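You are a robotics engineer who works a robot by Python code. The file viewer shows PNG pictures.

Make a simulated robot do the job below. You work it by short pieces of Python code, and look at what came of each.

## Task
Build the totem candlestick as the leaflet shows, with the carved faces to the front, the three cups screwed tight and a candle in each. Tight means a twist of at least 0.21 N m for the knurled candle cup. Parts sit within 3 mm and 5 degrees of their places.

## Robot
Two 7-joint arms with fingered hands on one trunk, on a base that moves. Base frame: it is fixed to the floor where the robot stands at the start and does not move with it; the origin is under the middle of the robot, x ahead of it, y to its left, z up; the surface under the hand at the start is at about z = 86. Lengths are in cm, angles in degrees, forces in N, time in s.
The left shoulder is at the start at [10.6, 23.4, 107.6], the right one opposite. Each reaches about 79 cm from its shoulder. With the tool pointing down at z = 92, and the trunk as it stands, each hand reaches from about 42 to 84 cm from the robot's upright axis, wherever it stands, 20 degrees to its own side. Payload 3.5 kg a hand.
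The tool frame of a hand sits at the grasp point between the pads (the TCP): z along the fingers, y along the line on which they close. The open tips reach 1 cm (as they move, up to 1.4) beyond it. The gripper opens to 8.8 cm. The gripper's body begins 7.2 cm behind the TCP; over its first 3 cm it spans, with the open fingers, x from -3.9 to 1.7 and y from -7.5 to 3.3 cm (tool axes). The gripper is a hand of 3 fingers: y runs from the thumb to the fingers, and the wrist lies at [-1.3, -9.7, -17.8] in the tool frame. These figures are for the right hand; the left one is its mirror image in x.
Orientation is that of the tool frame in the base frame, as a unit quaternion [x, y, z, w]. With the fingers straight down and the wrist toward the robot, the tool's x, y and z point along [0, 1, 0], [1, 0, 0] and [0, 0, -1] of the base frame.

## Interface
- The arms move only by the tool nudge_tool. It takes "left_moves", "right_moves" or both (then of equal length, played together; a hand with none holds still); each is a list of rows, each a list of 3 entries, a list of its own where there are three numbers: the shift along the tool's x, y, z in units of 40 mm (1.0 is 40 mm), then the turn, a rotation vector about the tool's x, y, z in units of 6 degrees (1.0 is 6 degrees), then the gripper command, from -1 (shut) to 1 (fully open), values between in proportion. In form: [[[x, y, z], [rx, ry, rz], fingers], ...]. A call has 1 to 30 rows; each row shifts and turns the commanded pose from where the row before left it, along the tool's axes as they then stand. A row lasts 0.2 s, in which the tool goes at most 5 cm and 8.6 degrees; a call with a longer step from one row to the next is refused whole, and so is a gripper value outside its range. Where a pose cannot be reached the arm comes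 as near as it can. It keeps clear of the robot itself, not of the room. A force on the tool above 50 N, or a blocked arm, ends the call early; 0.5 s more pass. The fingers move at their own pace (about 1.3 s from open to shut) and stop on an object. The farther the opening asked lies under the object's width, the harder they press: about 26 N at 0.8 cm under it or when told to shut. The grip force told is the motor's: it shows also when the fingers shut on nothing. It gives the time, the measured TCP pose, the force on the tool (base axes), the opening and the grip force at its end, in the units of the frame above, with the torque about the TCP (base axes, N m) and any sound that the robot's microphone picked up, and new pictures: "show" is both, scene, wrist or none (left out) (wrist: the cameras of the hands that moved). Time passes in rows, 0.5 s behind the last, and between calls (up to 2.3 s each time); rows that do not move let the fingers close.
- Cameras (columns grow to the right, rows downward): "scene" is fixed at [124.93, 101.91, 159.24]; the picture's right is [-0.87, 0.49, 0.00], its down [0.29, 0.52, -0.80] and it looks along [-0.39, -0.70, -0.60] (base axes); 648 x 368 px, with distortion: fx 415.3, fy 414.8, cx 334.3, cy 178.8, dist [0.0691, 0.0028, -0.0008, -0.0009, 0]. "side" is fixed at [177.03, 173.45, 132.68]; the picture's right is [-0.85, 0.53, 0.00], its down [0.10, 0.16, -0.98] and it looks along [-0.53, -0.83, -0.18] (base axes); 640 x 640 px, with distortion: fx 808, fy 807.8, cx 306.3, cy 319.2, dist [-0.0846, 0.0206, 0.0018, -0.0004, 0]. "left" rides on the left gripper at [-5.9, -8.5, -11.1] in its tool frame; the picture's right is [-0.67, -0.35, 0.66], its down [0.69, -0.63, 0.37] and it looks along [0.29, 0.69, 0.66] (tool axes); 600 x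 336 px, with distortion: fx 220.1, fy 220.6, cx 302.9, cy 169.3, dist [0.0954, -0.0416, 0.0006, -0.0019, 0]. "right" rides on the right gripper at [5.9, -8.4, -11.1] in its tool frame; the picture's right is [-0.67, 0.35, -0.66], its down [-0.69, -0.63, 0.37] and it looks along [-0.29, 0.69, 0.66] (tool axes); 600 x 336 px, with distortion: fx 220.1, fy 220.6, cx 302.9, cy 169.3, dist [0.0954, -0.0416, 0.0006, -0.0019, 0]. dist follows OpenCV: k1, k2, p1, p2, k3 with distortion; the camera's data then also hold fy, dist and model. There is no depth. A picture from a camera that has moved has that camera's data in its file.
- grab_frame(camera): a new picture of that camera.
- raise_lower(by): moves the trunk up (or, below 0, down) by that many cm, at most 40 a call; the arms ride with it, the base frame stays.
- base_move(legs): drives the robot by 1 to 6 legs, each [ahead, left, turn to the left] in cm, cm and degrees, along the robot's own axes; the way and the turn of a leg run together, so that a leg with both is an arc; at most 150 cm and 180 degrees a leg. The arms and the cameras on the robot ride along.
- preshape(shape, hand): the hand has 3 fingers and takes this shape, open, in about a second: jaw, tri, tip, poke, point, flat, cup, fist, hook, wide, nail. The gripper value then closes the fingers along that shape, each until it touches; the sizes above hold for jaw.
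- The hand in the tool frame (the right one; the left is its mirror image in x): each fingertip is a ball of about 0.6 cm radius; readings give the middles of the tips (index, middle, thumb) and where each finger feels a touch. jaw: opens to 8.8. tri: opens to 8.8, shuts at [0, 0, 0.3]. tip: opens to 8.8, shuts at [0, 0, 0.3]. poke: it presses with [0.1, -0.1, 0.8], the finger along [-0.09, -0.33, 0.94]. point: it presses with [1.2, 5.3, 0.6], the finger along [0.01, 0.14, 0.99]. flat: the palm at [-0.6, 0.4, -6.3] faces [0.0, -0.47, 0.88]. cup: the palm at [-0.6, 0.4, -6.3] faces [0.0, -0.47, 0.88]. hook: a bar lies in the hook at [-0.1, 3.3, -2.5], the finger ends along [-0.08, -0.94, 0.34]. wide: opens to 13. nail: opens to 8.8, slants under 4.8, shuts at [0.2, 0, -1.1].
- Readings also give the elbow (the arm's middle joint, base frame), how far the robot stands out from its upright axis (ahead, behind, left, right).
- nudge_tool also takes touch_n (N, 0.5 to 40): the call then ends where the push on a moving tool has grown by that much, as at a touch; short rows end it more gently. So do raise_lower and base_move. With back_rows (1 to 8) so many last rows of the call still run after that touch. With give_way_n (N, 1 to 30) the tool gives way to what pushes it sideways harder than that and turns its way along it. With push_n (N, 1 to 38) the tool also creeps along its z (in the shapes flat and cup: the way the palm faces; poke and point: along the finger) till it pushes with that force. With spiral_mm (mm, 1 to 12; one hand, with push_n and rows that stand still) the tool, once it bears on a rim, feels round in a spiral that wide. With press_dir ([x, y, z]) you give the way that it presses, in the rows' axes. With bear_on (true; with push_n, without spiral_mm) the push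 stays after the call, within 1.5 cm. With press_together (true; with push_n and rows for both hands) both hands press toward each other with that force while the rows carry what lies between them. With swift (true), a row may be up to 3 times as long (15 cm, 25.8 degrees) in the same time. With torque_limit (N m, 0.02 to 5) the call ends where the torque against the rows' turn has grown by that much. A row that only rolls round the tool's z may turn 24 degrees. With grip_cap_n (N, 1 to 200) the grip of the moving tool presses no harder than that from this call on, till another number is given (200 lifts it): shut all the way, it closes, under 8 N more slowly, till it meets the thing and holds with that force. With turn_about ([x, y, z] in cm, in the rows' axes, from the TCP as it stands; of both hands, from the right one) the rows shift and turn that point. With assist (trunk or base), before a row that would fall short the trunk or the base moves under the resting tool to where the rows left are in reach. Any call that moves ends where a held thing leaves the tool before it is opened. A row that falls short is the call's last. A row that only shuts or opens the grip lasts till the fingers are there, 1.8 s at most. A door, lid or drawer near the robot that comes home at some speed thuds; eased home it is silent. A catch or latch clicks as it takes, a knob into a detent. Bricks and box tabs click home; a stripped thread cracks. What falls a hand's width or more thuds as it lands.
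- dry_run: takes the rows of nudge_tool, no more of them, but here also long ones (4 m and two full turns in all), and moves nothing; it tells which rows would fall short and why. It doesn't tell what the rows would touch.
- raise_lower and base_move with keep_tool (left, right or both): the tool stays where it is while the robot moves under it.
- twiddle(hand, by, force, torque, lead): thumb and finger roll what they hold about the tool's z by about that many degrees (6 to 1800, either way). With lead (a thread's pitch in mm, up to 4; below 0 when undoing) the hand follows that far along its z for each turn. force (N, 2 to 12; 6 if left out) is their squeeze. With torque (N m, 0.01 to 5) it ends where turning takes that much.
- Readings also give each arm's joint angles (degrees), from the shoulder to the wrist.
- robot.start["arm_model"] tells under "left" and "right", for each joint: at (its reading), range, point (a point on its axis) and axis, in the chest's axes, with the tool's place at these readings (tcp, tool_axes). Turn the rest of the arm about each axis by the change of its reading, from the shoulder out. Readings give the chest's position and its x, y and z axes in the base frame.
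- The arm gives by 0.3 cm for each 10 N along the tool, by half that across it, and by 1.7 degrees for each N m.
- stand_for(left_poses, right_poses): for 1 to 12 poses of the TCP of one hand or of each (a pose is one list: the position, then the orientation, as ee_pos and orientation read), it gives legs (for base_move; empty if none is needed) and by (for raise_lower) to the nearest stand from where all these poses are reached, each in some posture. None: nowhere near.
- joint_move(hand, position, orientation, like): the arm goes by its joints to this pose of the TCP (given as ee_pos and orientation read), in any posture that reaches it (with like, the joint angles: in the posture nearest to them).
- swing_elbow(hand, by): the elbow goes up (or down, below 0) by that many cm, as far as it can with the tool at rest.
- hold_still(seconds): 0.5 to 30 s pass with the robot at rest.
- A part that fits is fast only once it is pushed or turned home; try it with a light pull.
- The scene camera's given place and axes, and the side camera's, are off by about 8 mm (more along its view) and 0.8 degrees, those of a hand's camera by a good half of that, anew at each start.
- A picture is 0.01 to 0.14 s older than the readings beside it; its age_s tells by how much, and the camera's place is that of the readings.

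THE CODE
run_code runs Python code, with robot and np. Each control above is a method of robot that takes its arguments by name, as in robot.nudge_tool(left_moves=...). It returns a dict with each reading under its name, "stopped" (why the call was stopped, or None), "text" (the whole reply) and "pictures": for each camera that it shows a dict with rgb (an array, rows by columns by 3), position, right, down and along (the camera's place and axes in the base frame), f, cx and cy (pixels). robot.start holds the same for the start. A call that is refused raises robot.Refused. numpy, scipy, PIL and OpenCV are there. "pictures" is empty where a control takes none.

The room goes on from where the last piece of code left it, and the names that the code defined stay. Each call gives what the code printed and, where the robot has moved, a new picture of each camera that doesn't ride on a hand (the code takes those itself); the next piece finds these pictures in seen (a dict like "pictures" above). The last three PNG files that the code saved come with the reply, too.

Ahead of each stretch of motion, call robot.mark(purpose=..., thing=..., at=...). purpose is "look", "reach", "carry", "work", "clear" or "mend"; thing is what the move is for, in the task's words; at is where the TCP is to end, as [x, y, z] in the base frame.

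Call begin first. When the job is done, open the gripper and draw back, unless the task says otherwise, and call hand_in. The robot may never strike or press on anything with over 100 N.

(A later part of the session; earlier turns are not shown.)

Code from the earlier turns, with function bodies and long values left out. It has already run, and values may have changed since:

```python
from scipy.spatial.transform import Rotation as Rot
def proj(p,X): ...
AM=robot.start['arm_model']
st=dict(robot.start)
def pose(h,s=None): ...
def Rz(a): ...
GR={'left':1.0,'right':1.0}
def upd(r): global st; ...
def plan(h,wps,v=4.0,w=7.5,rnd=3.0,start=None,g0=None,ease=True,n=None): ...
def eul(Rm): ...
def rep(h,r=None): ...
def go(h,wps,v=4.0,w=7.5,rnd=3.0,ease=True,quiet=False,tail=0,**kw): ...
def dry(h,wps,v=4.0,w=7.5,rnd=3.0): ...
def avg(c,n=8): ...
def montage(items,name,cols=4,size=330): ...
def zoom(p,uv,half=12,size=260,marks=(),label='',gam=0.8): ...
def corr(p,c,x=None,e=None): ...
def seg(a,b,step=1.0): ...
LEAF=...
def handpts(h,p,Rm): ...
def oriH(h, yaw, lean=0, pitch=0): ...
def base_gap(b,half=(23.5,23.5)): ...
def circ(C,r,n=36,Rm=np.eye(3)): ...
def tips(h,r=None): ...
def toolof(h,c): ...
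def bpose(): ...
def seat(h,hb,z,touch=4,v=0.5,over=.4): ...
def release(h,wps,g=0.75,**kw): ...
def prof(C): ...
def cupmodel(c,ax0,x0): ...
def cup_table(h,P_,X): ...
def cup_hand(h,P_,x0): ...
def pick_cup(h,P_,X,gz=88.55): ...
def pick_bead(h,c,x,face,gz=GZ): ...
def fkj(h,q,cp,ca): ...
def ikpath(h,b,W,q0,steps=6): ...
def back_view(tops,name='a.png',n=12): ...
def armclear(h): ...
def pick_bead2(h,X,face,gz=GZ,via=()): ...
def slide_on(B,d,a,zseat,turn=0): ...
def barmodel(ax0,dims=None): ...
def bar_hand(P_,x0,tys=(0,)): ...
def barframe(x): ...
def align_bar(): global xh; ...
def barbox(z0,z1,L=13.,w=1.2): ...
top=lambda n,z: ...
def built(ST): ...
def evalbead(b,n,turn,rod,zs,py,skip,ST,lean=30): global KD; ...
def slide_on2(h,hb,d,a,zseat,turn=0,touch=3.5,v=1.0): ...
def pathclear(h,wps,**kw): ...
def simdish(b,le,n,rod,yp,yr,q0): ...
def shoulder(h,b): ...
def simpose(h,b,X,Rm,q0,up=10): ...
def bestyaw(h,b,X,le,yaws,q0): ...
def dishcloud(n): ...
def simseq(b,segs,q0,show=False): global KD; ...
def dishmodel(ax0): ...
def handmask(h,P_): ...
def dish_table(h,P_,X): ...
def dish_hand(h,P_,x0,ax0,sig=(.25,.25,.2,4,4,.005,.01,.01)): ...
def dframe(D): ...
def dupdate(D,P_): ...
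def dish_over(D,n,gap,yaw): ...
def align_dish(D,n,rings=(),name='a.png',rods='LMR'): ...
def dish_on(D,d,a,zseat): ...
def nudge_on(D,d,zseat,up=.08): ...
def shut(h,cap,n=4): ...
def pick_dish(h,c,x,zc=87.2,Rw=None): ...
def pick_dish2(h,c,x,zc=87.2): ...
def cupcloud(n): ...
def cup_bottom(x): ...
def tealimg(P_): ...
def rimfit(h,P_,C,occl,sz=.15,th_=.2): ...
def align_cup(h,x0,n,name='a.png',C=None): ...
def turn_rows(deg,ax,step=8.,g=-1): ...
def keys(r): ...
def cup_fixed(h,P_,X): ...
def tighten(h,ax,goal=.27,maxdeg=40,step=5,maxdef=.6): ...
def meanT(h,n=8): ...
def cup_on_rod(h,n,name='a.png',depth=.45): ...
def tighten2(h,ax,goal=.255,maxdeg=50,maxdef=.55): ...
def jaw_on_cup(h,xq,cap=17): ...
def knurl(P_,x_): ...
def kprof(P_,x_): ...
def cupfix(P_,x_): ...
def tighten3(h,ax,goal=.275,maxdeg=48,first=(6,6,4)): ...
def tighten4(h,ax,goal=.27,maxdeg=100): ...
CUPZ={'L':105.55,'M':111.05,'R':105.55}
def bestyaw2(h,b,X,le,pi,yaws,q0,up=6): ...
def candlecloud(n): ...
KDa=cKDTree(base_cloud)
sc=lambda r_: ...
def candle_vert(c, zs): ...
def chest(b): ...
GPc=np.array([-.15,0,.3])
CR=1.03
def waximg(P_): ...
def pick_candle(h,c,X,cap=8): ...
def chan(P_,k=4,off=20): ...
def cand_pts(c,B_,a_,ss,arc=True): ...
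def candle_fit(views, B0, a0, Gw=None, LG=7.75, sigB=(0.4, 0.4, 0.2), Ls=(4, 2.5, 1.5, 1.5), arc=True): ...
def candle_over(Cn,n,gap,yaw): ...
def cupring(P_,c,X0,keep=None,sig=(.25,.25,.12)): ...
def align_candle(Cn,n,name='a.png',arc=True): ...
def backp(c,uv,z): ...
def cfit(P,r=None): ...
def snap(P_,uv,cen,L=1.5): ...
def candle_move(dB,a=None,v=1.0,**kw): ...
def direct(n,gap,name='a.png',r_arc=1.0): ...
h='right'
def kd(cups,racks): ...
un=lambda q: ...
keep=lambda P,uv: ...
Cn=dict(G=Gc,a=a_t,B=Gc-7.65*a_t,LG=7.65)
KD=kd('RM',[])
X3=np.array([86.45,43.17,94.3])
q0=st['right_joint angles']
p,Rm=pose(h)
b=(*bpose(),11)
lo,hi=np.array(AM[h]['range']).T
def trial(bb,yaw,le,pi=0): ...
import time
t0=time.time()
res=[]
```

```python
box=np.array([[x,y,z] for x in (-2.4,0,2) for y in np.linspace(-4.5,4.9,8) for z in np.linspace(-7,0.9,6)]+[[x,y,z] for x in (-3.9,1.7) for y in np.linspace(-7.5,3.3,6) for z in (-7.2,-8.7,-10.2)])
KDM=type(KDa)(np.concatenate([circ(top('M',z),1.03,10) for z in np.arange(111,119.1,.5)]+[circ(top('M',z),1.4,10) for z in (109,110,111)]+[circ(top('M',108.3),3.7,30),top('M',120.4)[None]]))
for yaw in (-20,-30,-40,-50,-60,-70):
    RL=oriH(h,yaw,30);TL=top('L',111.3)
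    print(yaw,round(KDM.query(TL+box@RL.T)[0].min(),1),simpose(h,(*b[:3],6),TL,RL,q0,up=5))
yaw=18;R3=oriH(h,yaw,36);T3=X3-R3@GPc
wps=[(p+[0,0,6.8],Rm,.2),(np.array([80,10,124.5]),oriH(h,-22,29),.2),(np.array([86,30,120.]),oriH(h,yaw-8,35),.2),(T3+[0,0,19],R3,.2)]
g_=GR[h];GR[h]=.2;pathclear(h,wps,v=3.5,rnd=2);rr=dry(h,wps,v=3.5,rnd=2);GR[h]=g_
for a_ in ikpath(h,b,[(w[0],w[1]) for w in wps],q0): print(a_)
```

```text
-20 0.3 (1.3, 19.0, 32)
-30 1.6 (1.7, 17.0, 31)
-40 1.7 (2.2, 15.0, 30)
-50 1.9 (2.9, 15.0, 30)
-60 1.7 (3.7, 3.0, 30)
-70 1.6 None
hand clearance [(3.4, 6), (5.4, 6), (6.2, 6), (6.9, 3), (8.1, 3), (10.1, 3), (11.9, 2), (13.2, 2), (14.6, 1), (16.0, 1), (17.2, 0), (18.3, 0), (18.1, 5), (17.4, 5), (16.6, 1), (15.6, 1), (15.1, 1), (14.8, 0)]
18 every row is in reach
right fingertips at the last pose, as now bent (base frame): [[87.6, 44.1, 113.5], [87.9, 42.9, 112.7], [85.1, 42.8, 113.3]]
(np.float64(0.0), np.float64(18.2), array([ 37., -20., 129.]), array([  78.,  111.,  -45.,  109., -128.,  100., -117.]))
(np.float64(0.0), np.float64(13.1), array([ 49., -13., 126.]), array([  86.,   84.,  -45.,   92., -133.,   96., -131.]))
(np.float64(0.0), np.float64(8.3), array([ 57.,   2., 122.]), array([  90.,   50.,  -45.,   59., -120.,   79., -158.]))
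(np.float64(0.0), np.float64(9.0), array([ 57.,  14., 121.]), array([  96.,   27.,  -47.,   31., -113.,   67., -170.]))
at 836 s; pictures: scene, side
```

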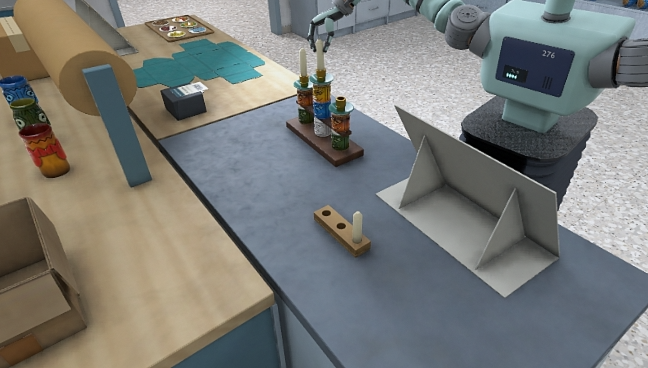

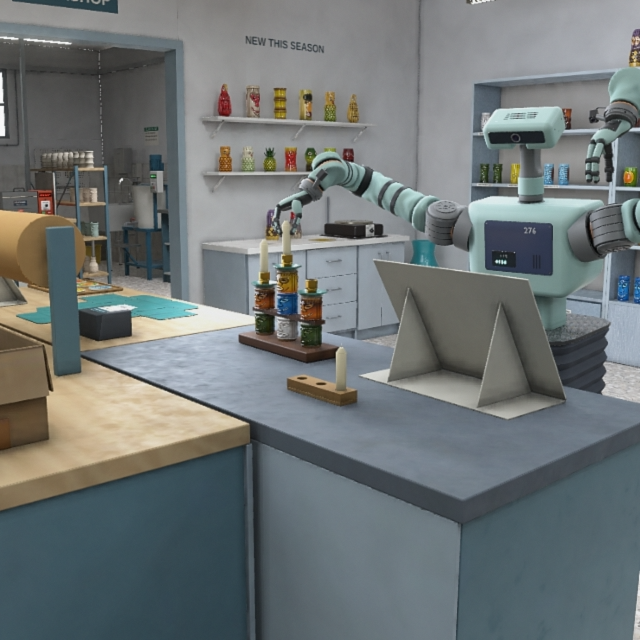

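```python
R3=oriH(h,18,35);T3=X3-R3@GPc
wps=[(p+[0,0,6.8],Rm,.2),(np.array([80,10,124.5]),oriH(h,-24,29),.2),(np.array([86,30,120.]),oriH(h,5,34),.2),(T3+[0,0,18],oriH(h,13,35),.2)]
robot.mark(purpose='clear',thing='candle in the middle cup',at=list(map(float,wps[0][0])))
r=release(h,wps[:1],g=.2,v=3.0)
assert not r['stopped']
robot.mark(purpose='reach',thing='third candle',at=list(map(float,T3)))
r=go(h,wps[1:],v=3.6,rnd=3);armclear(h);print(st['right_joint angles'])
assert not r['stopped']
_,_,pts,_=fkj(h,st[h+'_joint angles'],np.array(st['chest position'])+Rz(bpose()[2])@[.4,0,-.25],st['chest axes'])
S_=np.r_[seg(pts[1],pts[3],2),seg(pts[3],pts[5],2)];cl=KD.query(S_-[0,0,5])[0].min()-4.7;print('clearance after lowering',cl)
if cl>3:
    r=upd(robot.raise_lower(by=-5));rep(h,r);armclear(h);print(st['right_joint angles'],st['chest position'],pose('left')[0])
```

```text
right pos [ 71.54  -3.29 123.5 ] ypr [-44.75  -1.89  26.21] F [0.5, 0.3, -0.1] T [0.01, -0.01, 0.0] w 5.49 gf 0.0 elb [37.3, -19.48, 128.98] | stop: None
right pos [ 86.81  42.86 112.52] ypr [12.9   0.14 34.94] F [-0.8, 0.2, 0.5] T [-0.02, 0.02, -0.03] w 5.49 gf 0.1 elb [56.67, 13.57, 120.19] | stop: None
arm clearance 8.3 at [ 69.14  22.13 123.58] to [ 67.7   28.57 112.41]
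[93.7, 28.2, -47.3, 36.3, -120.6, 66.1, -159.4]
clearance after lowering 4.301144339021055
right pos [ 86.38  42.83 107.83] ypr [12.84 -0.21 34.98] F [0.7, -0.3, 0.1] T [0.0, 0.01, 0.02] w 5.49 gf 0.1 elb [58.73, 9.83, 117.04] | stop: None
arm clearance 6.1 at [ 71.32  21.85 120.07] to [ 67.7   28.57 112.41]
[99.8, 38.3, -66.2, 49.8, -106.0, 59.2, -147.1] [16.35, 28.12, 112.65] [ 43.11  69.76 126.19]
at 844 s; pictures: scene, side
```

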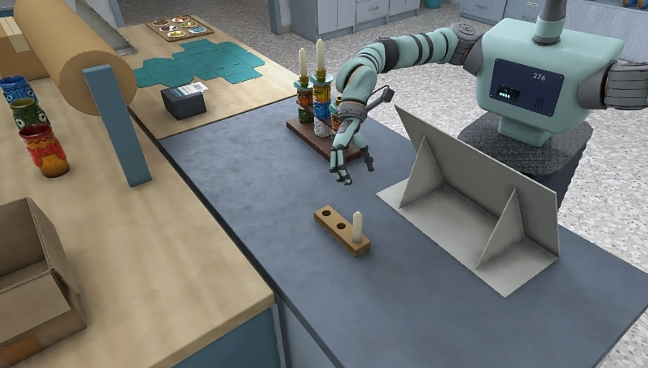

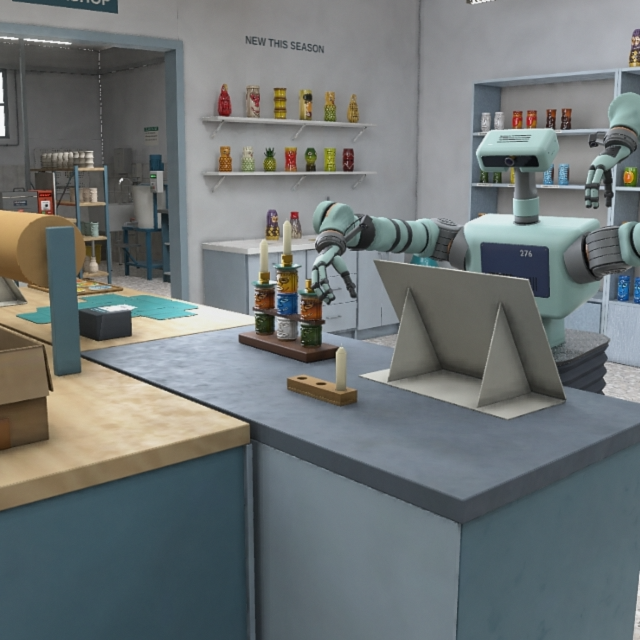

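```python
chest_old=chest
def chest(b):
    if b is None: return np.array(st['chest position'])+Rz(bpose()[2])@[.4,0,-.25],np.array(st['chest axes'])
    return chest_old(b)
print(chest(None),chest_old((*b[:3],6)))
KL=type(KDa)(LEAF);KP=type(KDa)(np.array([x for x in KD.data if x[1]<15]))
def two(q):
    cp,ca=chest(None);_,_,pts,_=fkj(h,q,cp,ca);S_=np.r_[seg(pts[1],pts[3],2),seg(pts[3],pts[5],1)]
    return round(KL.query(S_)[0].min()-4.7,1),round(KP.query(S_)[0].min()-4.7,1)
q0=st['right_joint angles']
for yaw in (14,18,22):
  for le in (30,35):
    R3=oriH(h,yaw,le);T3=X3+[0,0,.3]-R3@GPc
    o=ikpath(h,None,[(T3+[0,0,5.5],R3),(T3,R3)],q0);print(yaw,le,[(a[0],two(a[3])) for a in o],o[-1][2],o[-1][3])
```

```text
(array([ 16.73,  28.23, 112.4 ]), array([[ 0.94,  0.29, -0.17],
       [-0.29,  0.96, -0.  ],
       [ 0.16,  0.05,  0.99]])) (array([ 16.88,  28.3 , 112.37]), array([[ 0.94,  0.28, -0.18],
       [-0.29,  0.96,  0.  ],
       [ 0.17,  0.05,  0.98]]))
14 30 [(np.float64(0.0), (np.float64(2.0), np.float64(8.3))), (np.float64(0.0), (np.float64(1.8), np.float64(6.4)))] [ 59.  11. 111.] [  90.   33.  -69.   49. -110.   49. -145.]
14 35 [(np.float64(0.0), (np.float64(2.7), np.float64(6.8))), (np.float64(0.0), (np.float64(3.3), np.float64(4.9)))] [ 59.  10. 110.] [  87.   34.  -66.   50. -108.   46. -145.]
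18 30 [(np.float64(0.0), (np.float64(2.5), np.float64(8.4))), (np.float64(0.0), (np.float64(2.4), np.float64(6.3)))] [ 59.  11. 111.] [  90.   32.  -69.   45. -104.   49. -155.]
18 35 [(np.float64(0.0), (np.float64(3.4), np.float64(6.9))), (np.float64(0.0), (np.float64(3.9), np.float64(4.8)))] [ 59.  11. 110.] [  87.   33.  -65.   46. -100.   47. -157.]
22 30 [(np.float64(0.0), (np.float64(3.1), np.float64(8.5))), (np.float64(0.0), (np.float64(2.9), np.float64(6.4)))] [ 59.  12. 111.] [  90.   31.  -67.   41.  -98.   50. -166.]
22 35 [(np.float64(0.0), (np.float64(3.5), np.float64(7.1))), (np.float64(0.0), (np.float64(3.9), np.float64(5.5)))] [ 59.  12. 110.] [  88.   31.  -63.   40.  -95.   50. -168.]
at 844 s; pictures: none, as the robot has not moved
```

```python
R3=oriH(h,19,35);T3=X3-R3@GPc
r=go(h,[(T3+[0,0,5.5],R3,.2)],v=2.2,w=4);armclear(h);print(two(st['right_joint angles']),st['right_joint angles'])
P_=avg(h,5);c=corr(P_,h)
pts=np.array([[X3[0],X3[1],z] for z in range(88,99)])
montage([zoom(P_,proj(c,X3+[0,0,2])[0],30,600,[proj(c,pts)],gam=1),zoom(P_,proj(c,X3)[0],70,600,[proj(c,pts)],gam=1)],'a.png',2,600)
```

```text
right pos [86.55 43.35 99.95] ypr [18.71  0.14 34.74] F [0.5, -0.1, -0.2] T [0.01, -0.01, -0.02] w 5.49 gf 0.0 elb [58.89, 10.46, 112.71] | stop: None
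arm clearance 3.3 at [ 72.35  22.08 113.31] to [ 67.7   28.57 112.41]
(np.float64(3.3), np.float64(6.8)) [92.0, 34.5, -63.8, 45.9, -101.1, 52.9, -158.2]
at 845 s; pictures: scene, side, a.png
```

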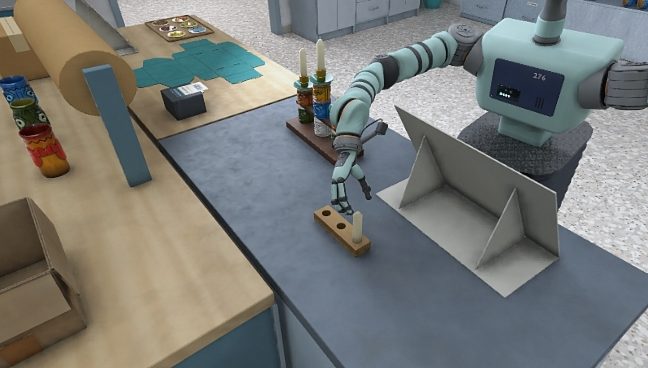

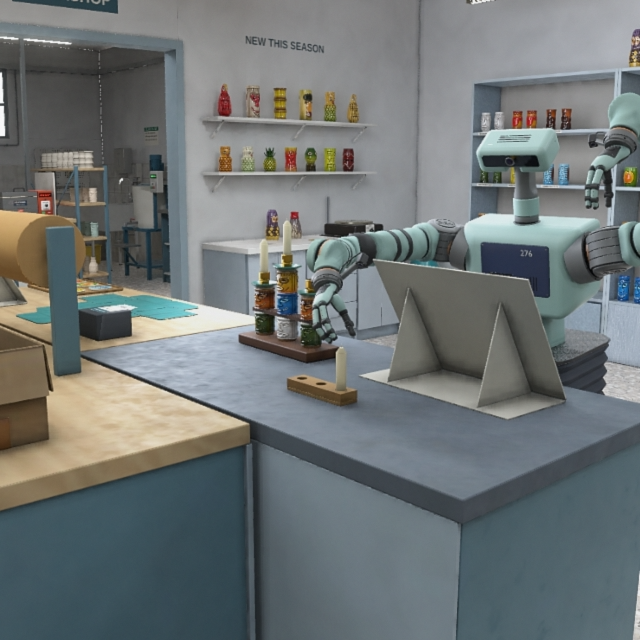

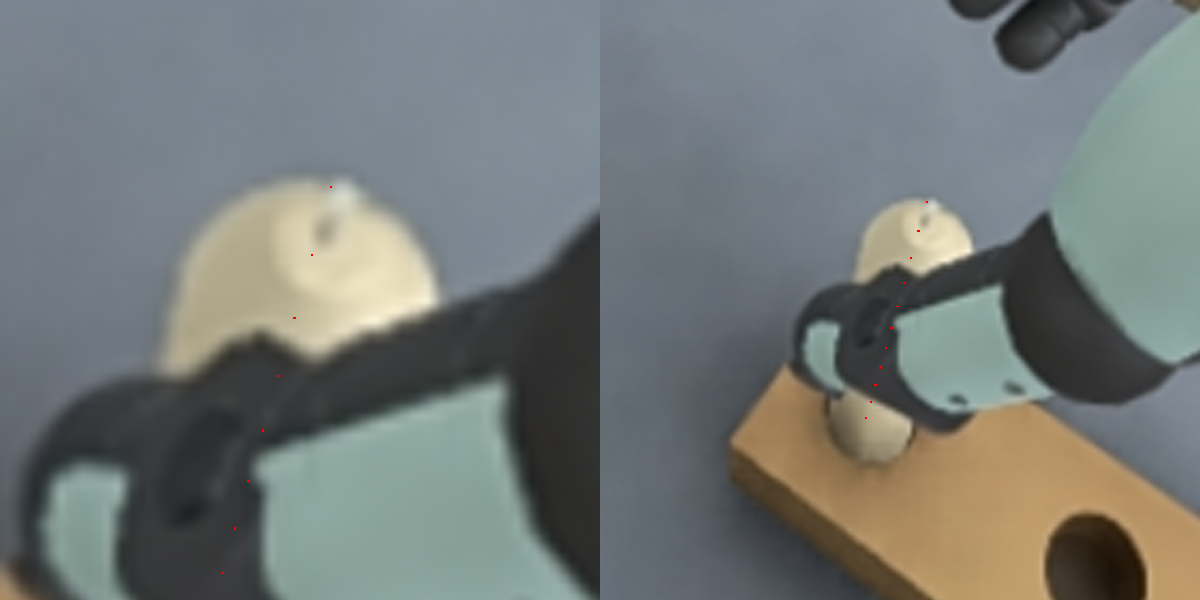

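```python
uc=proj(c,X3+[0,0,2])[0];un=lambda q:(np.array(q,float)+.5)/10+uc-30
w1=backp(c,un([343,193]),98.15)[0];w2=backp(c,un([326,240]),97.35)[0];print(w1,w2)
X3=np.array([*((w1+w2)/2)[:2],94.3])
r,Pb=pick_candle(h,c,X3);print(two(st['right_joint angles']))
print(r['right_touch'])
```

```text
[86.39 43.04 98.15] [86.44 43.09 97.35]
[-0.16 -0.3  -5.26]
right pos [86.51 42.92 94.73] ypr [18.71  0.14 34.74] F [0.1, 0.6, 0.0] T [-0.04, 0.01, -0.02] w 4.38 gf 0.2 elb [58.59, 10.57, 110.11] | stop: None
arm clearance 4.1 at [ 72.22  21.75 109.01] to [ 67.18  28.51 111.53]
right pos [86.52 42.89 94.75] ypr [18.71  0.14 34.74] F [0.4, 0.3, 1.3] T [0.01, 0.01, -0.02] w 1.31 gf 6.0 elb [58.59, 10.57, 110.11] | stop: None
tips tool [[0.5, 0.96, 0.4], [-0.91, 0.98, 0.29], [-0.01, -1.97, 0.33]] base [[87.22, 43.8, 94.71], [87.64, 42.65, 94.0], [84.6, 42.43, 94.47]]
touch tool [[0.44, 0.55, 0.3], [-0.71, 0.52, 0.46], [0.03, -1.55, 0.15]] base [[86.87, 43.57, 94.76], [87.12, 42.75, 93.97], [85.02, 42.5, 94.64]]
(np.float64(4.1), np.float64(4.6))
[[0.44, 0.55, 0.3], [-0.71, 0.52, 0.46], [0.03, -1.55, 0.15]]
at 849 s; pictures: scene, side, a.png
```

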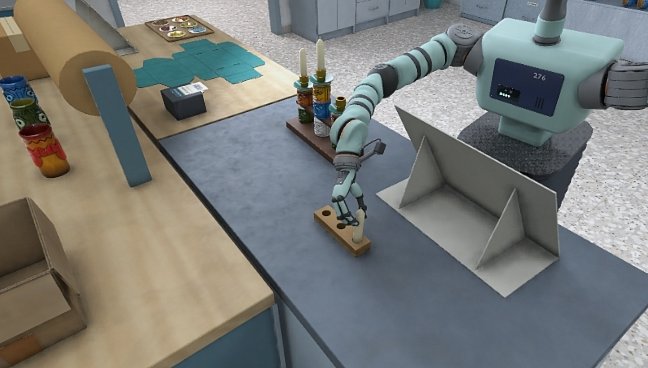

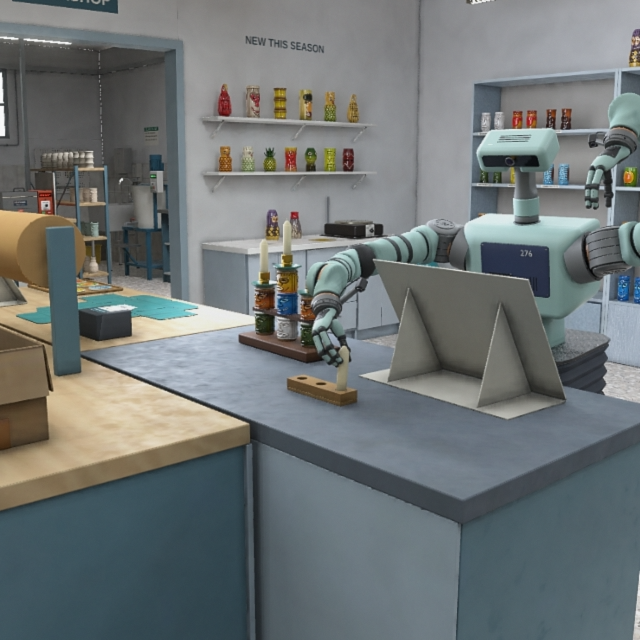

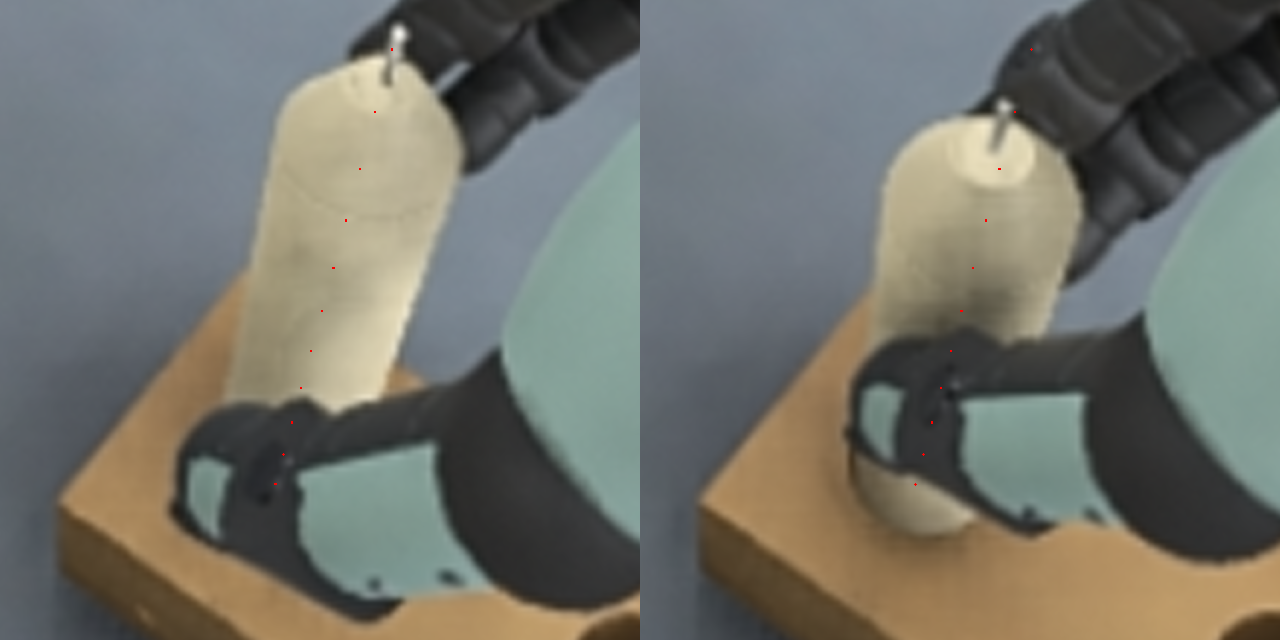

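```python
p,Rm=pose(h)
robot.mark(purpose='carry',thing='third candle to the left cup',at=[70.6,6.7,114.2])
r=go(h,[(p+[0,0,12],Rm,-1)],v=2.0,touch_n=5);tips(h,r);armclear(h)
G_=np.array(r['right_touch']);Gc=np.array([(G_[0,0]+G_[1,0])/4+G_[2,0]/2,G_[2,1]+CR-.03,.3])
a_t=Rm.T@np.array([-.05,-.03,1.]);a_t/=np.linalg.norm(a_t);Cn2=dict(Cn);Cn=dict(G=Gc,a=a_t,B=Gc-7.65*a_t,LG=7.65)
P_=avg(h,5);c=corr(P_,h);pt,Rt=toolof(h,c);D3=corr(avg('side',14),'side');S3=corr(avg('scene',14),'scene')
B0=pt+Rt@Cn['B'];a0=Rt@Cn['a'];Gw=pt+Rt@Cn['G']
Bh,ah,es=candle_fit([(chan(P_),c,np.linspace(.5,8.8,24),.4,True),(chan(D3),D3,np.linspace(.6,6,12),.3,False),(chan(S3),S3,np.linspace(.6,6,12),.3,False)],B0,a0,Gw,7.65,arc=True)
print(B0,a0,'->',Bh,ah)
montage([zoom(P_,proj(c,Bh+4*ah)[0],55,460,[es[0],proj(c,circ(Bh,CR,18))],gam=1),zoom(D3,proj(D3,Bh+4*ah)[0],36,460,[es[1]]),zoom(S3,proj(S3,Bh+4*ah)[0],32,460,[es[2]])],'a.png',3,460)
```

```text
right pos [ 86.37  42.85 106.85] ypr [18.71  0.14 34.74] F [0.0, 0.5, -0.4] T [0.0, -0.01, -0.02] w 1.31 gf 8.4 elb [58.88, 10.63, 116.43] | stop: None
tips tool [[0.57, 0.95, 0.38], [-0.91, 0.98, 0.29], [0.07, -1.74, 0.16]] base [[87.05, 43.8, 106.86], [87.49, 42.61, 106.1], [84.67, 42.43, 106.75]]
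touch tool [[0.4, 0.57, 0.34], [-0.75, 0.63, 0.44], [0.01, -1.4, 0.27]] base [[86.74, 43.53, 106.8], [87.09, 42.71, 106.06], [84.99, 42.55, 106.63]]
arm clearance 5.7 at [ 72.18  21.84 118.88] to [ 67.7   28.57 112.41]
fit [(36, 0.22), (33, 0.08), (33, 0.15)]
[86.46 43.16 98.82] [-0.05 -0.03  1.  ] -> [86.52 43.43 98.85] [-0.04 -0.05  1.  ]
at 855 s; pictures: scene, side, a.png
```

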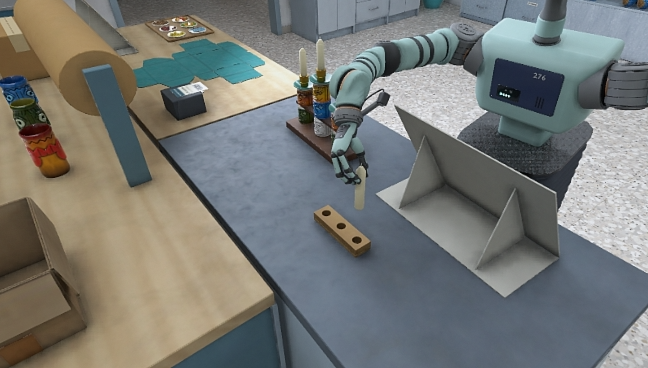

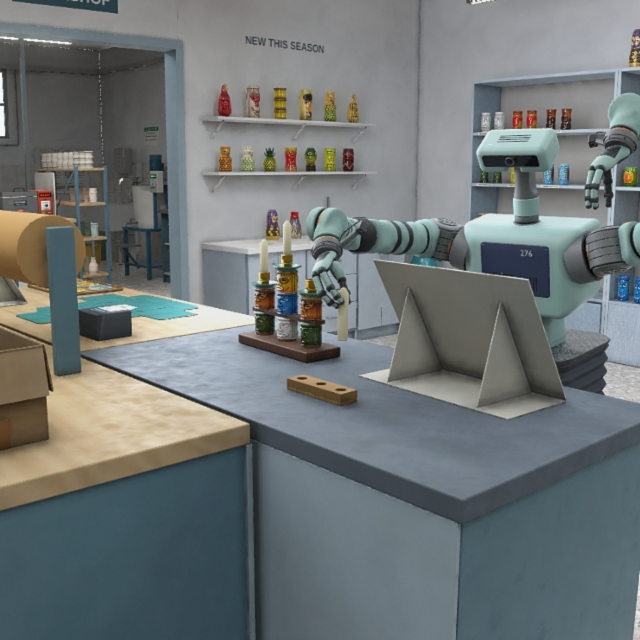

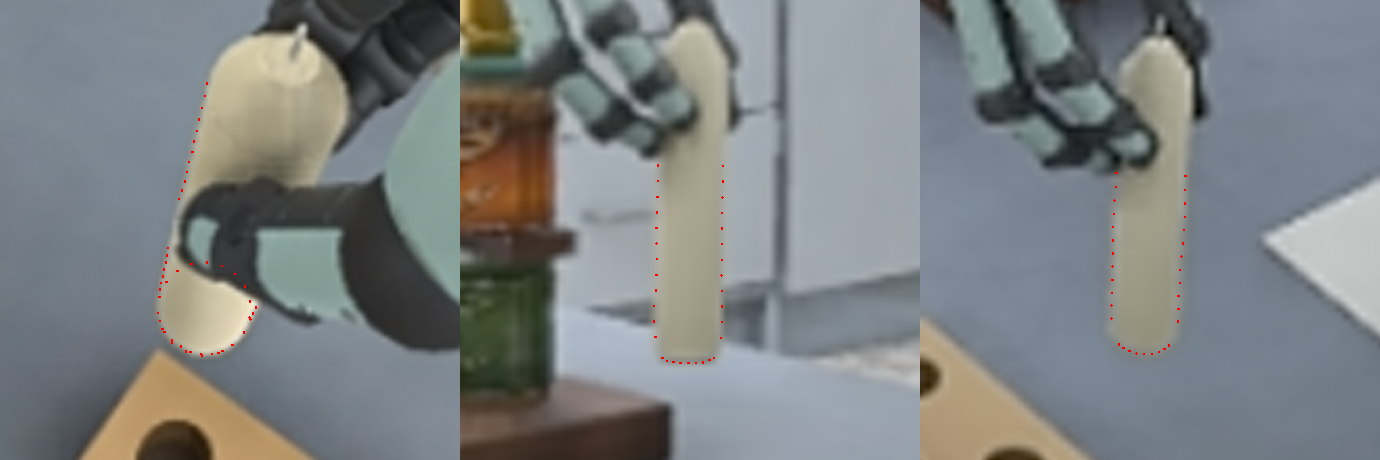

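```python
Cn['B']=Rt.T@(Bh-pt);Cn['a']=Rt.T@ah;print(Cn)
Cp=dict(Cn);Ry_=Rot.from_euler('y',2,degrees=True).as_matrix()
for s in (1,-1):
    a2=Rot.from_euler('y',2*s,degrees=True).as_matrix()@Cn['a']
    if abs(a2[2])>abs(Cn['a'][2]): Cp['a']=a2;Cp['B']=Cn['G']+Rot.from_euler('y',2*s,degrees=True).as_matrix()@(Cn['B']-Cn['G'])
print(Cp)
q0=st['right_joint angles'];p,Rm=pose(h)
boxc=np.array([[x,y,z] for x in (-2.4,0,2) for z in np.linspace(-7,0.9,9) for y in np.linspace(-4.5,np.interp(z,[-7,-3,0.9],[4.2,4.6,3.6]),8)]+[[x,y,z] for x in (-3.9,1.7) for y in np.linspace(-7.5,3.3,6) for z in (-7.2,-8.7,-10.2)])
for yaw in (-40,-46,-52,-58,-64):
    pL,RL=candle_over(Cp,'L',.8,yaw)
    W=[(np.array([85.5,35,113.]),oriH(h,6,34)),(np.array([80,21,118.]),oriH(h,yaw+25,32)),(pL+[1.2,2,3],RL),(pL+[0,0,1.8],RL),(pL,RL),(pL-[0,0,2.9],RL)]
    o=ikpath(h,None,W,q0)
    dd=KDM.query(pL-[0,0,2.9]+boxc@RL.T)[0]
    print(yaw,eul(RL),round(dd.min(),1),boxc[dd.argmin()],[(float(a[0]),float(a[1])) for a in o],o[-1][2],o[-1][3])
```

```text
{'G': array([-0.08, -0.4 ,  0.3 ]), 'a': array([ 0.54, -0.05, -0.84]), 'B': array([-4.15,  0.17,  6.74]), 'LG': 7.65}
{'G': array([-0.08, -0.4 ,  0.3 ]), 'a': array([ 0.51, -0.05, -0.86]), 'B': array([-3.92,  0.17,  6.88]), 'LG': 7.65}
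-40 [-39.94  -2.78  30.57] 1.8 [-2.4  4.2 -7. ] [(0.0, 8.2), (0.0, 10.4), (0.0, 15.1), (0.0, 14.8), (0.0, 13.8), (0.0, 12.4)] [ 41. -19. 123.] [ 107.  109.  -79.  128. -132.   90.  -92.]
-46 [-45.94  -2.78  30.57] 2.3 [-2.4  4.2 -7. ] [(0.0, 8.2), (0.0, 11.1), (0.0, 15.5), (0.0, 15.3), (0.0, 14.4), (0.0, 13.2)] [ 42. -18. 124.] [ 111.  107.  -82.  129. -137.   97.  -87.]
-52 [-51.94  -2.78  30.57] 2.5 [-2.4   3.85 -0.09] [(0.0, 8.2), (0.0, 11.7), (0.0, 15.8), (0.0, 15.7), (0.0, 14.9), (0.0, 13.8)] [ 43. -17. 124.] [ 115.  104.  -86.  129. -141.  104.  -84.]
-58 [-57.94  -2.78  30.57] 2.4 [-2.4  3.6  0.9] [(0.0, 8.2), (0.0, 12.3), (0.0, 16.1), (0.0, 16.0), (0.0, 15.2), (0.0, 14.2)] [ 44. -17. 125.] [ 121.  101.  -92.  129. -144.  110.  -80.]
-64 [-63.94  -2.78  30.57] 2.5 [-2.4  3.6  0.9] [(0.0, 8.2), (0.0, 12.8), (0.0, 16.3), (0.0, 16.2), (0.0, 15.5), (0.0, 14.5)] [ 44. -15. 126.] [ 129.   98. -101.  128. -146.  115.  -75.]
at 855 s; pictures: none, as the robot has not moved
```

```python
pL,RL=candle_over(Cp,'L',.8,-50);pL=pL+[-.08,-.03,0]
wps=[(np.array([85,35,113.]),oriH(h,4,34),-1),(np.array([78.5,21,118.]),oriH(h,-27,32),-1),(pL+[1.0,3,2.8],RL,-1),(pL+[0,0,1.6],RL,-1),(pL,RL,-1)]
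rows,seq=plan(h,wps,v=3.0,rnd=2)
cb=[round(float(KD.query(p_+R_@Cn['B'])[0]),1) for p_,R_ in seq];cm=[round(float(KDM.query(p_+boxc@R_.T)[0].min()),1) for p_,R_ in seq];print(len(rows),cb,cm);pathclear(h,wps,v=3,rnd=2)
rr=dry(h,wps,v=3,rnd=2)
assert 'every row is in reach' in rr['text'] and min(cm)>2
r=go(h,wps,v=3.0,rnd=2);tips(h,r);armclear(h);print(st['right_joint angles'])
Cn=Cp
d,a,P_=align_candle(Cn,'L',name='b.png')
P_,c,D3,S3,Cc,e1,fit,ring,dv,tv=direct('L',.8)
print('cup',Cc,dv,tv)
X0=top('L',CUPZ['L'])
montage([zoom(P_,proj(c,Cc+[0,0,.5])[0],26,460,[e1],gam=.9),zoom(D3,proj(D3,X0+[0,0,.3])[0],10,460,[proj(D3,circ(X0,1.39,24))]),zoom(S3,proj(S3,X0+[0,0,.3])[0],9,460,[proj(S3,circ(X0,1.39,24))])],'a.png',3,460)
```

```text
16 [21.3, 20.9, 20.7, 19.3, 17.6, 16.0, 14.6, 13.7, 13.5, 12.9, 10.4, 8.2, 5.7, 3.7, 2.6, 1.4] [32.3, 30.6, 29.1, 27.8, 26.1, 24.2, 22.1, 19.6, 16.9, 14.1, 11.4, 9.1, 7.1, 5.1, 2.8, 2.7]
hand clearance [(10.4, 0), (10.7, 0), (11.2, 1), (11.5, 1), (11.5, 1), (11.4, 2), (11.4, 5), (11.9, 5), (12.9, 5), (13.8, 5), (12.2, 3), (9.7, 3), (7.4, 3), (5.3, 3), (2.7, 6), (2.5, 3)]
16 every row is in reach
right fingertips at the last pose, as now bent (base frame): [[71.9, 6.3, 113.9], [70.9, 5.4, 113.2], [69.6, 8.0, 113.9]]
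right pos [ 70.83   6.52 114.15] ypr [-49.52  -3.04  30.53] F [-0.1, 0.0, -0.1] T [0.02, -0.03, 0.02] w 1.31 gf 8.1 elb [42.16, -17.67, 124.73] | stop: None
tips tool [[0.58, 0.94, 0.28], [-0.91, 0.98, 0.29], [0.07, -1.74, 0.16]] base [[71.93, 6.22, 114.15], [70.96, 5.39, 113.39], [69.81, 7.94, 114.14]]
touch tool [[0.46, 0.6, 0.27], [-0.77, 0.53, 0.45], [0.14, -1.42, 0.16]] base [[71.62, 6.41, 114.12], [70.82, 5.87, 113.34], [70.06, 7.73, 114.16]]
arm clearance 14.5 at [ 55.22   3.38 128.59] to [ 70.52  -3.15 119.05]
[114.1, 104.1, -80.0, 125.4, -138.2, 104.9, -90.1]
fit [(23, 0.11)]
hand: dish-map [-0.34  0.08  0.06] 0.14 54 | bottom-dish [ 0.62 -0.19  0.64] axis [-0.04  0.02  1.  ]
fit [(24, 0.12)]
  fixed: bottom-cup along [-0.84  0.54] -0.27 tilt 0.034 (hand says -0.62 0.049 )
fit [(24, 0.12)]
  fixed: bottom-cup along [-0.87  0.49] -0.32 tilt 0.044 (hand says -0.63 0.049 )
cup [ 70.2    6.89 105.55] [-0.69  0.73  0.  ] [-0.73 -0.69  0.  ]
at 859 s; pictures: scene, side, b.png, a.png
```

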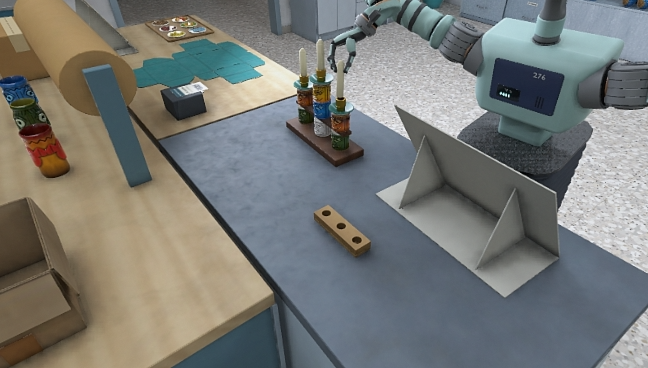

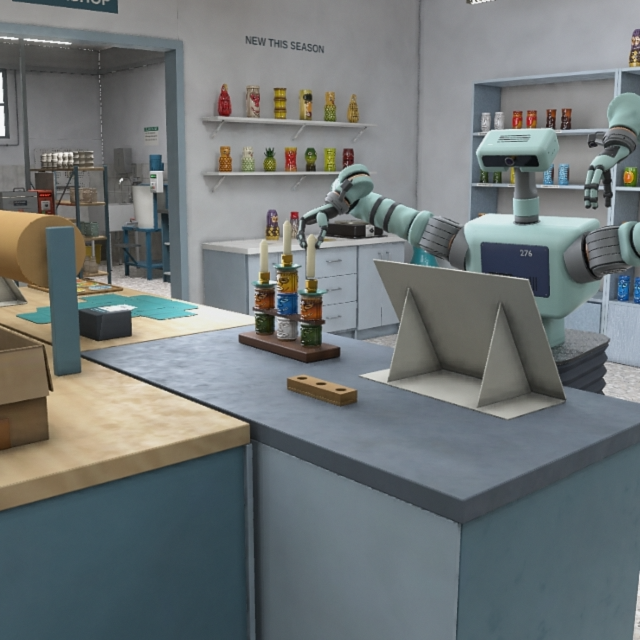

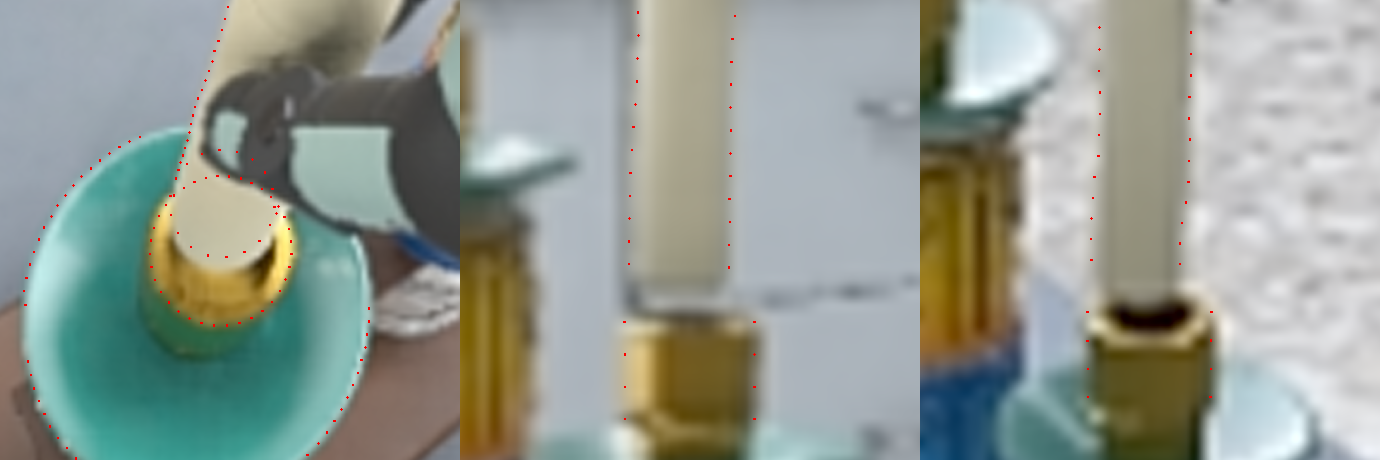

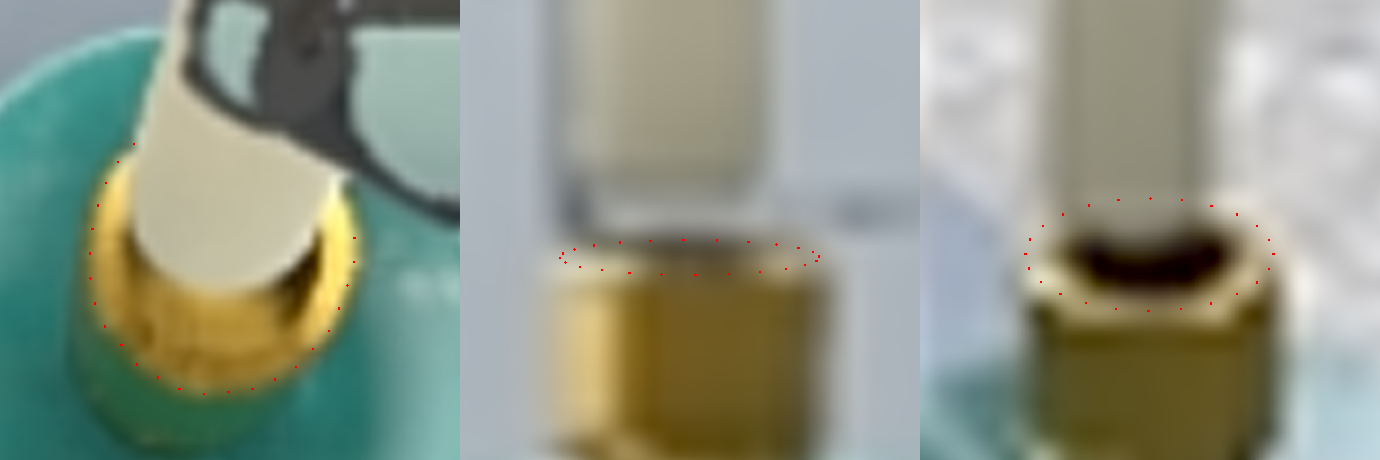

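```python
Cb,e2=fit(Cc+[.34,0,.7],1.0,np.linspace(-70,70,15),(2,1.5,1.),P_);print('arc',Cb-Cc)
dd=(np.array([.34,0.0])+(Cb-Cc)[:2]*.5)/1.5 if np.hypot(*((Cb-Cc)[:2]-[.34,0]))<.2 else np.array([.34,0.]);print(dd)
robot.mark(purpose='carry',thing='third candle into the left cup',at=[70.7,6.5,111.4])
r=candle_move(np.array([-dd[0],-dd[1],-.35]),[-.036,.014,1],v=.4,touch_n=2)
Cn['a']=pose('right')[1].T@np.array([0,0,1.])
d,a,P_=align_candle(Cn,'L',name='b.png')
P_,c,D3,S3,Cc,e1,fit,ring,dv,tv=direct('L',.3)
Cb,e2=fit(Cc+[0,0,.3],1.0,np.linspace(-55,55,13),(1.5,1.2,1.),P_);print('arc',Cb-Cc,(Cb-Cc)@dv,(Cb-Cc)@tv)
montage([zoom(P_,proj(c,Cc+[0,0,.5])[0],22,460,[e1,e2],gam=.9),zoom(D3,proj(D3,X0+[0,0,.3])[0],10,460,[proj(D3,circ(X0,1.39,24))]),zoom(S3,proj(S3,X0+[0,0,.3])[0],9,460,[proj(S3,circ(X0,1.39,24))])],'a.png',3,460)
```

```text
arc [ 0.31 -0.04  0.7 ]
[ 0.33 -0.01]
right pos [ 70.78   6.62 113.65] ypr [-49.63  -4.81  29.9 ] F [-0.3, 0.2, -0.9] T [-0.01, -0.04, 0.03] w 1.31 gf 7.2 elb [42.16, -17.67, 124.73] | stop: None
fit [(23, 0.08)]
hand: dish-map [-0.31  0.06 -0.02] 0.18 53 | bottom-dish [ 0.46 -0.11  0.2 ] axis [-0.01  0.    1.  ]
fit [(24, 0.05)]
  fixed: bottom-cup along [-0.84  0.54] -0.04 tilt -0.012 (hand says -0.45 0.013 )
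fit [(24, 0.15)]
  fixed: bottom-cup along [-0.87  0.49] -0.09 tilt -0.001 (hand says -0.46 0.013 )
arc [0.16 0.02 0.3 ] -0.09549029078217906 -0.13460138688890003
at 860 s; pictures: scene, side, b.png, a.png
```

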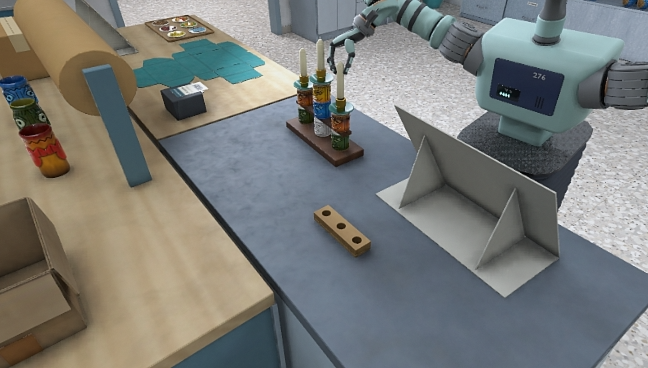

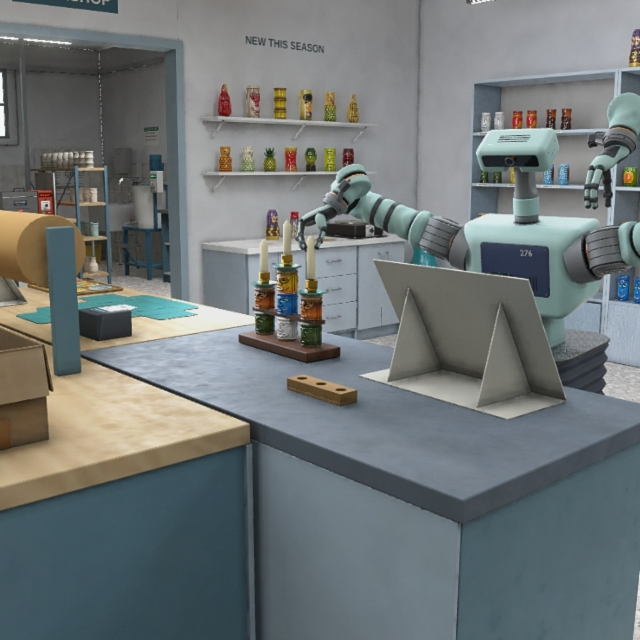

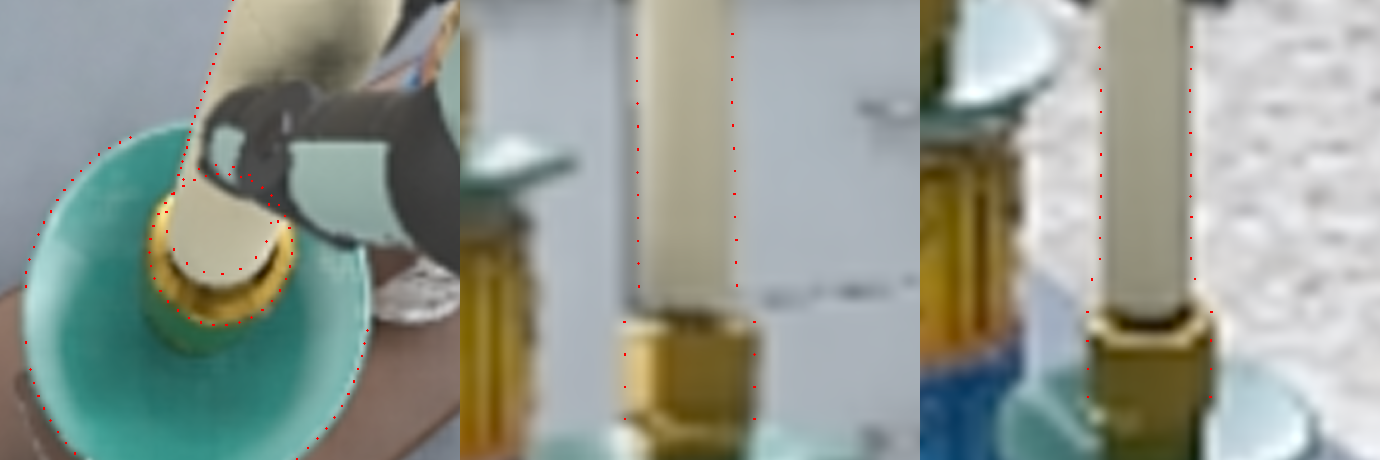

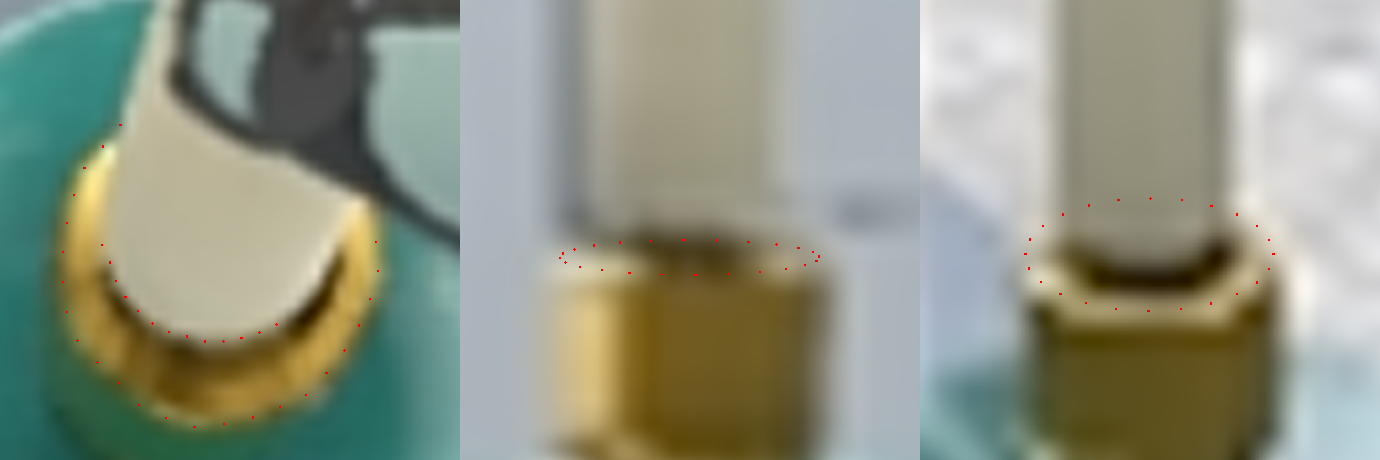

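```python
p,Rm=pose('right');z0=p[2]
r=go('right',[(p+[-.14,-.035,-.03],Rm,-1),(p+[-.14,-.035,-2.8],Rm,-1)],v=.22,rnd=.03,touch_n=3)
print('sank',z0-pose('right')[0][2]);tips('right',r)
P_=avg('right',4);c=corr(P_,'right');D3=corr(avg('side',12),'side');S3=corr(avg('scene',12),'scene')
ax=np.array([top(n,CUPZ[n]+z) for z in range(10) for n in 'LMR'])
montage([zoom(P_,proj(c,X0+[0,0,1.5])[0],45,460,[],gam=.9),zoom(D3,proj(D3,X0+[0,0,5])[0]-[10,0],44,460,[proj(D3,ax)]),zoom(S3,proj(S3,X0+[0,0,5])[0]-[8,8],38,460,[proj(S3,ax)])],'a.png',3,460)
```

```text
right pos [ 70.64   6.37 111.26] ypr [-49.63  -4.81  29.9 ] F [-0.8, -0.4, 1.2] T [0.02, -0.01, -0.01] w 1.31 gf 7.7 elb [41.81, -18.06, 124.05] | stop: stopped in row 14 (right hand): the force on the tool changed by as much as was asked; the commanded pose now lies on the row's line, as far along as the tool got
sank 2.3900000000000006
tips tool [[0.58, 0.94, 0.28], [-0.91, 0.98, 0.29], [0.07, -1.74, 0.16]] base [[71.74, 6.07, 111.23], [70.74, 5.25, 110.48], [69.62, 7.79, 111.3]]
touch tool [[0.58, 0.54, 0.36], [-0.83, 0.56, 0.56], [0.12, -1.42, 0.2]] base [[71.51, 6.4, 111.19], [70.62, 5.72, 110.32], [69.87, 7.59, 111.27]]
at 863 s; pictures: scene, side, a.png
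```

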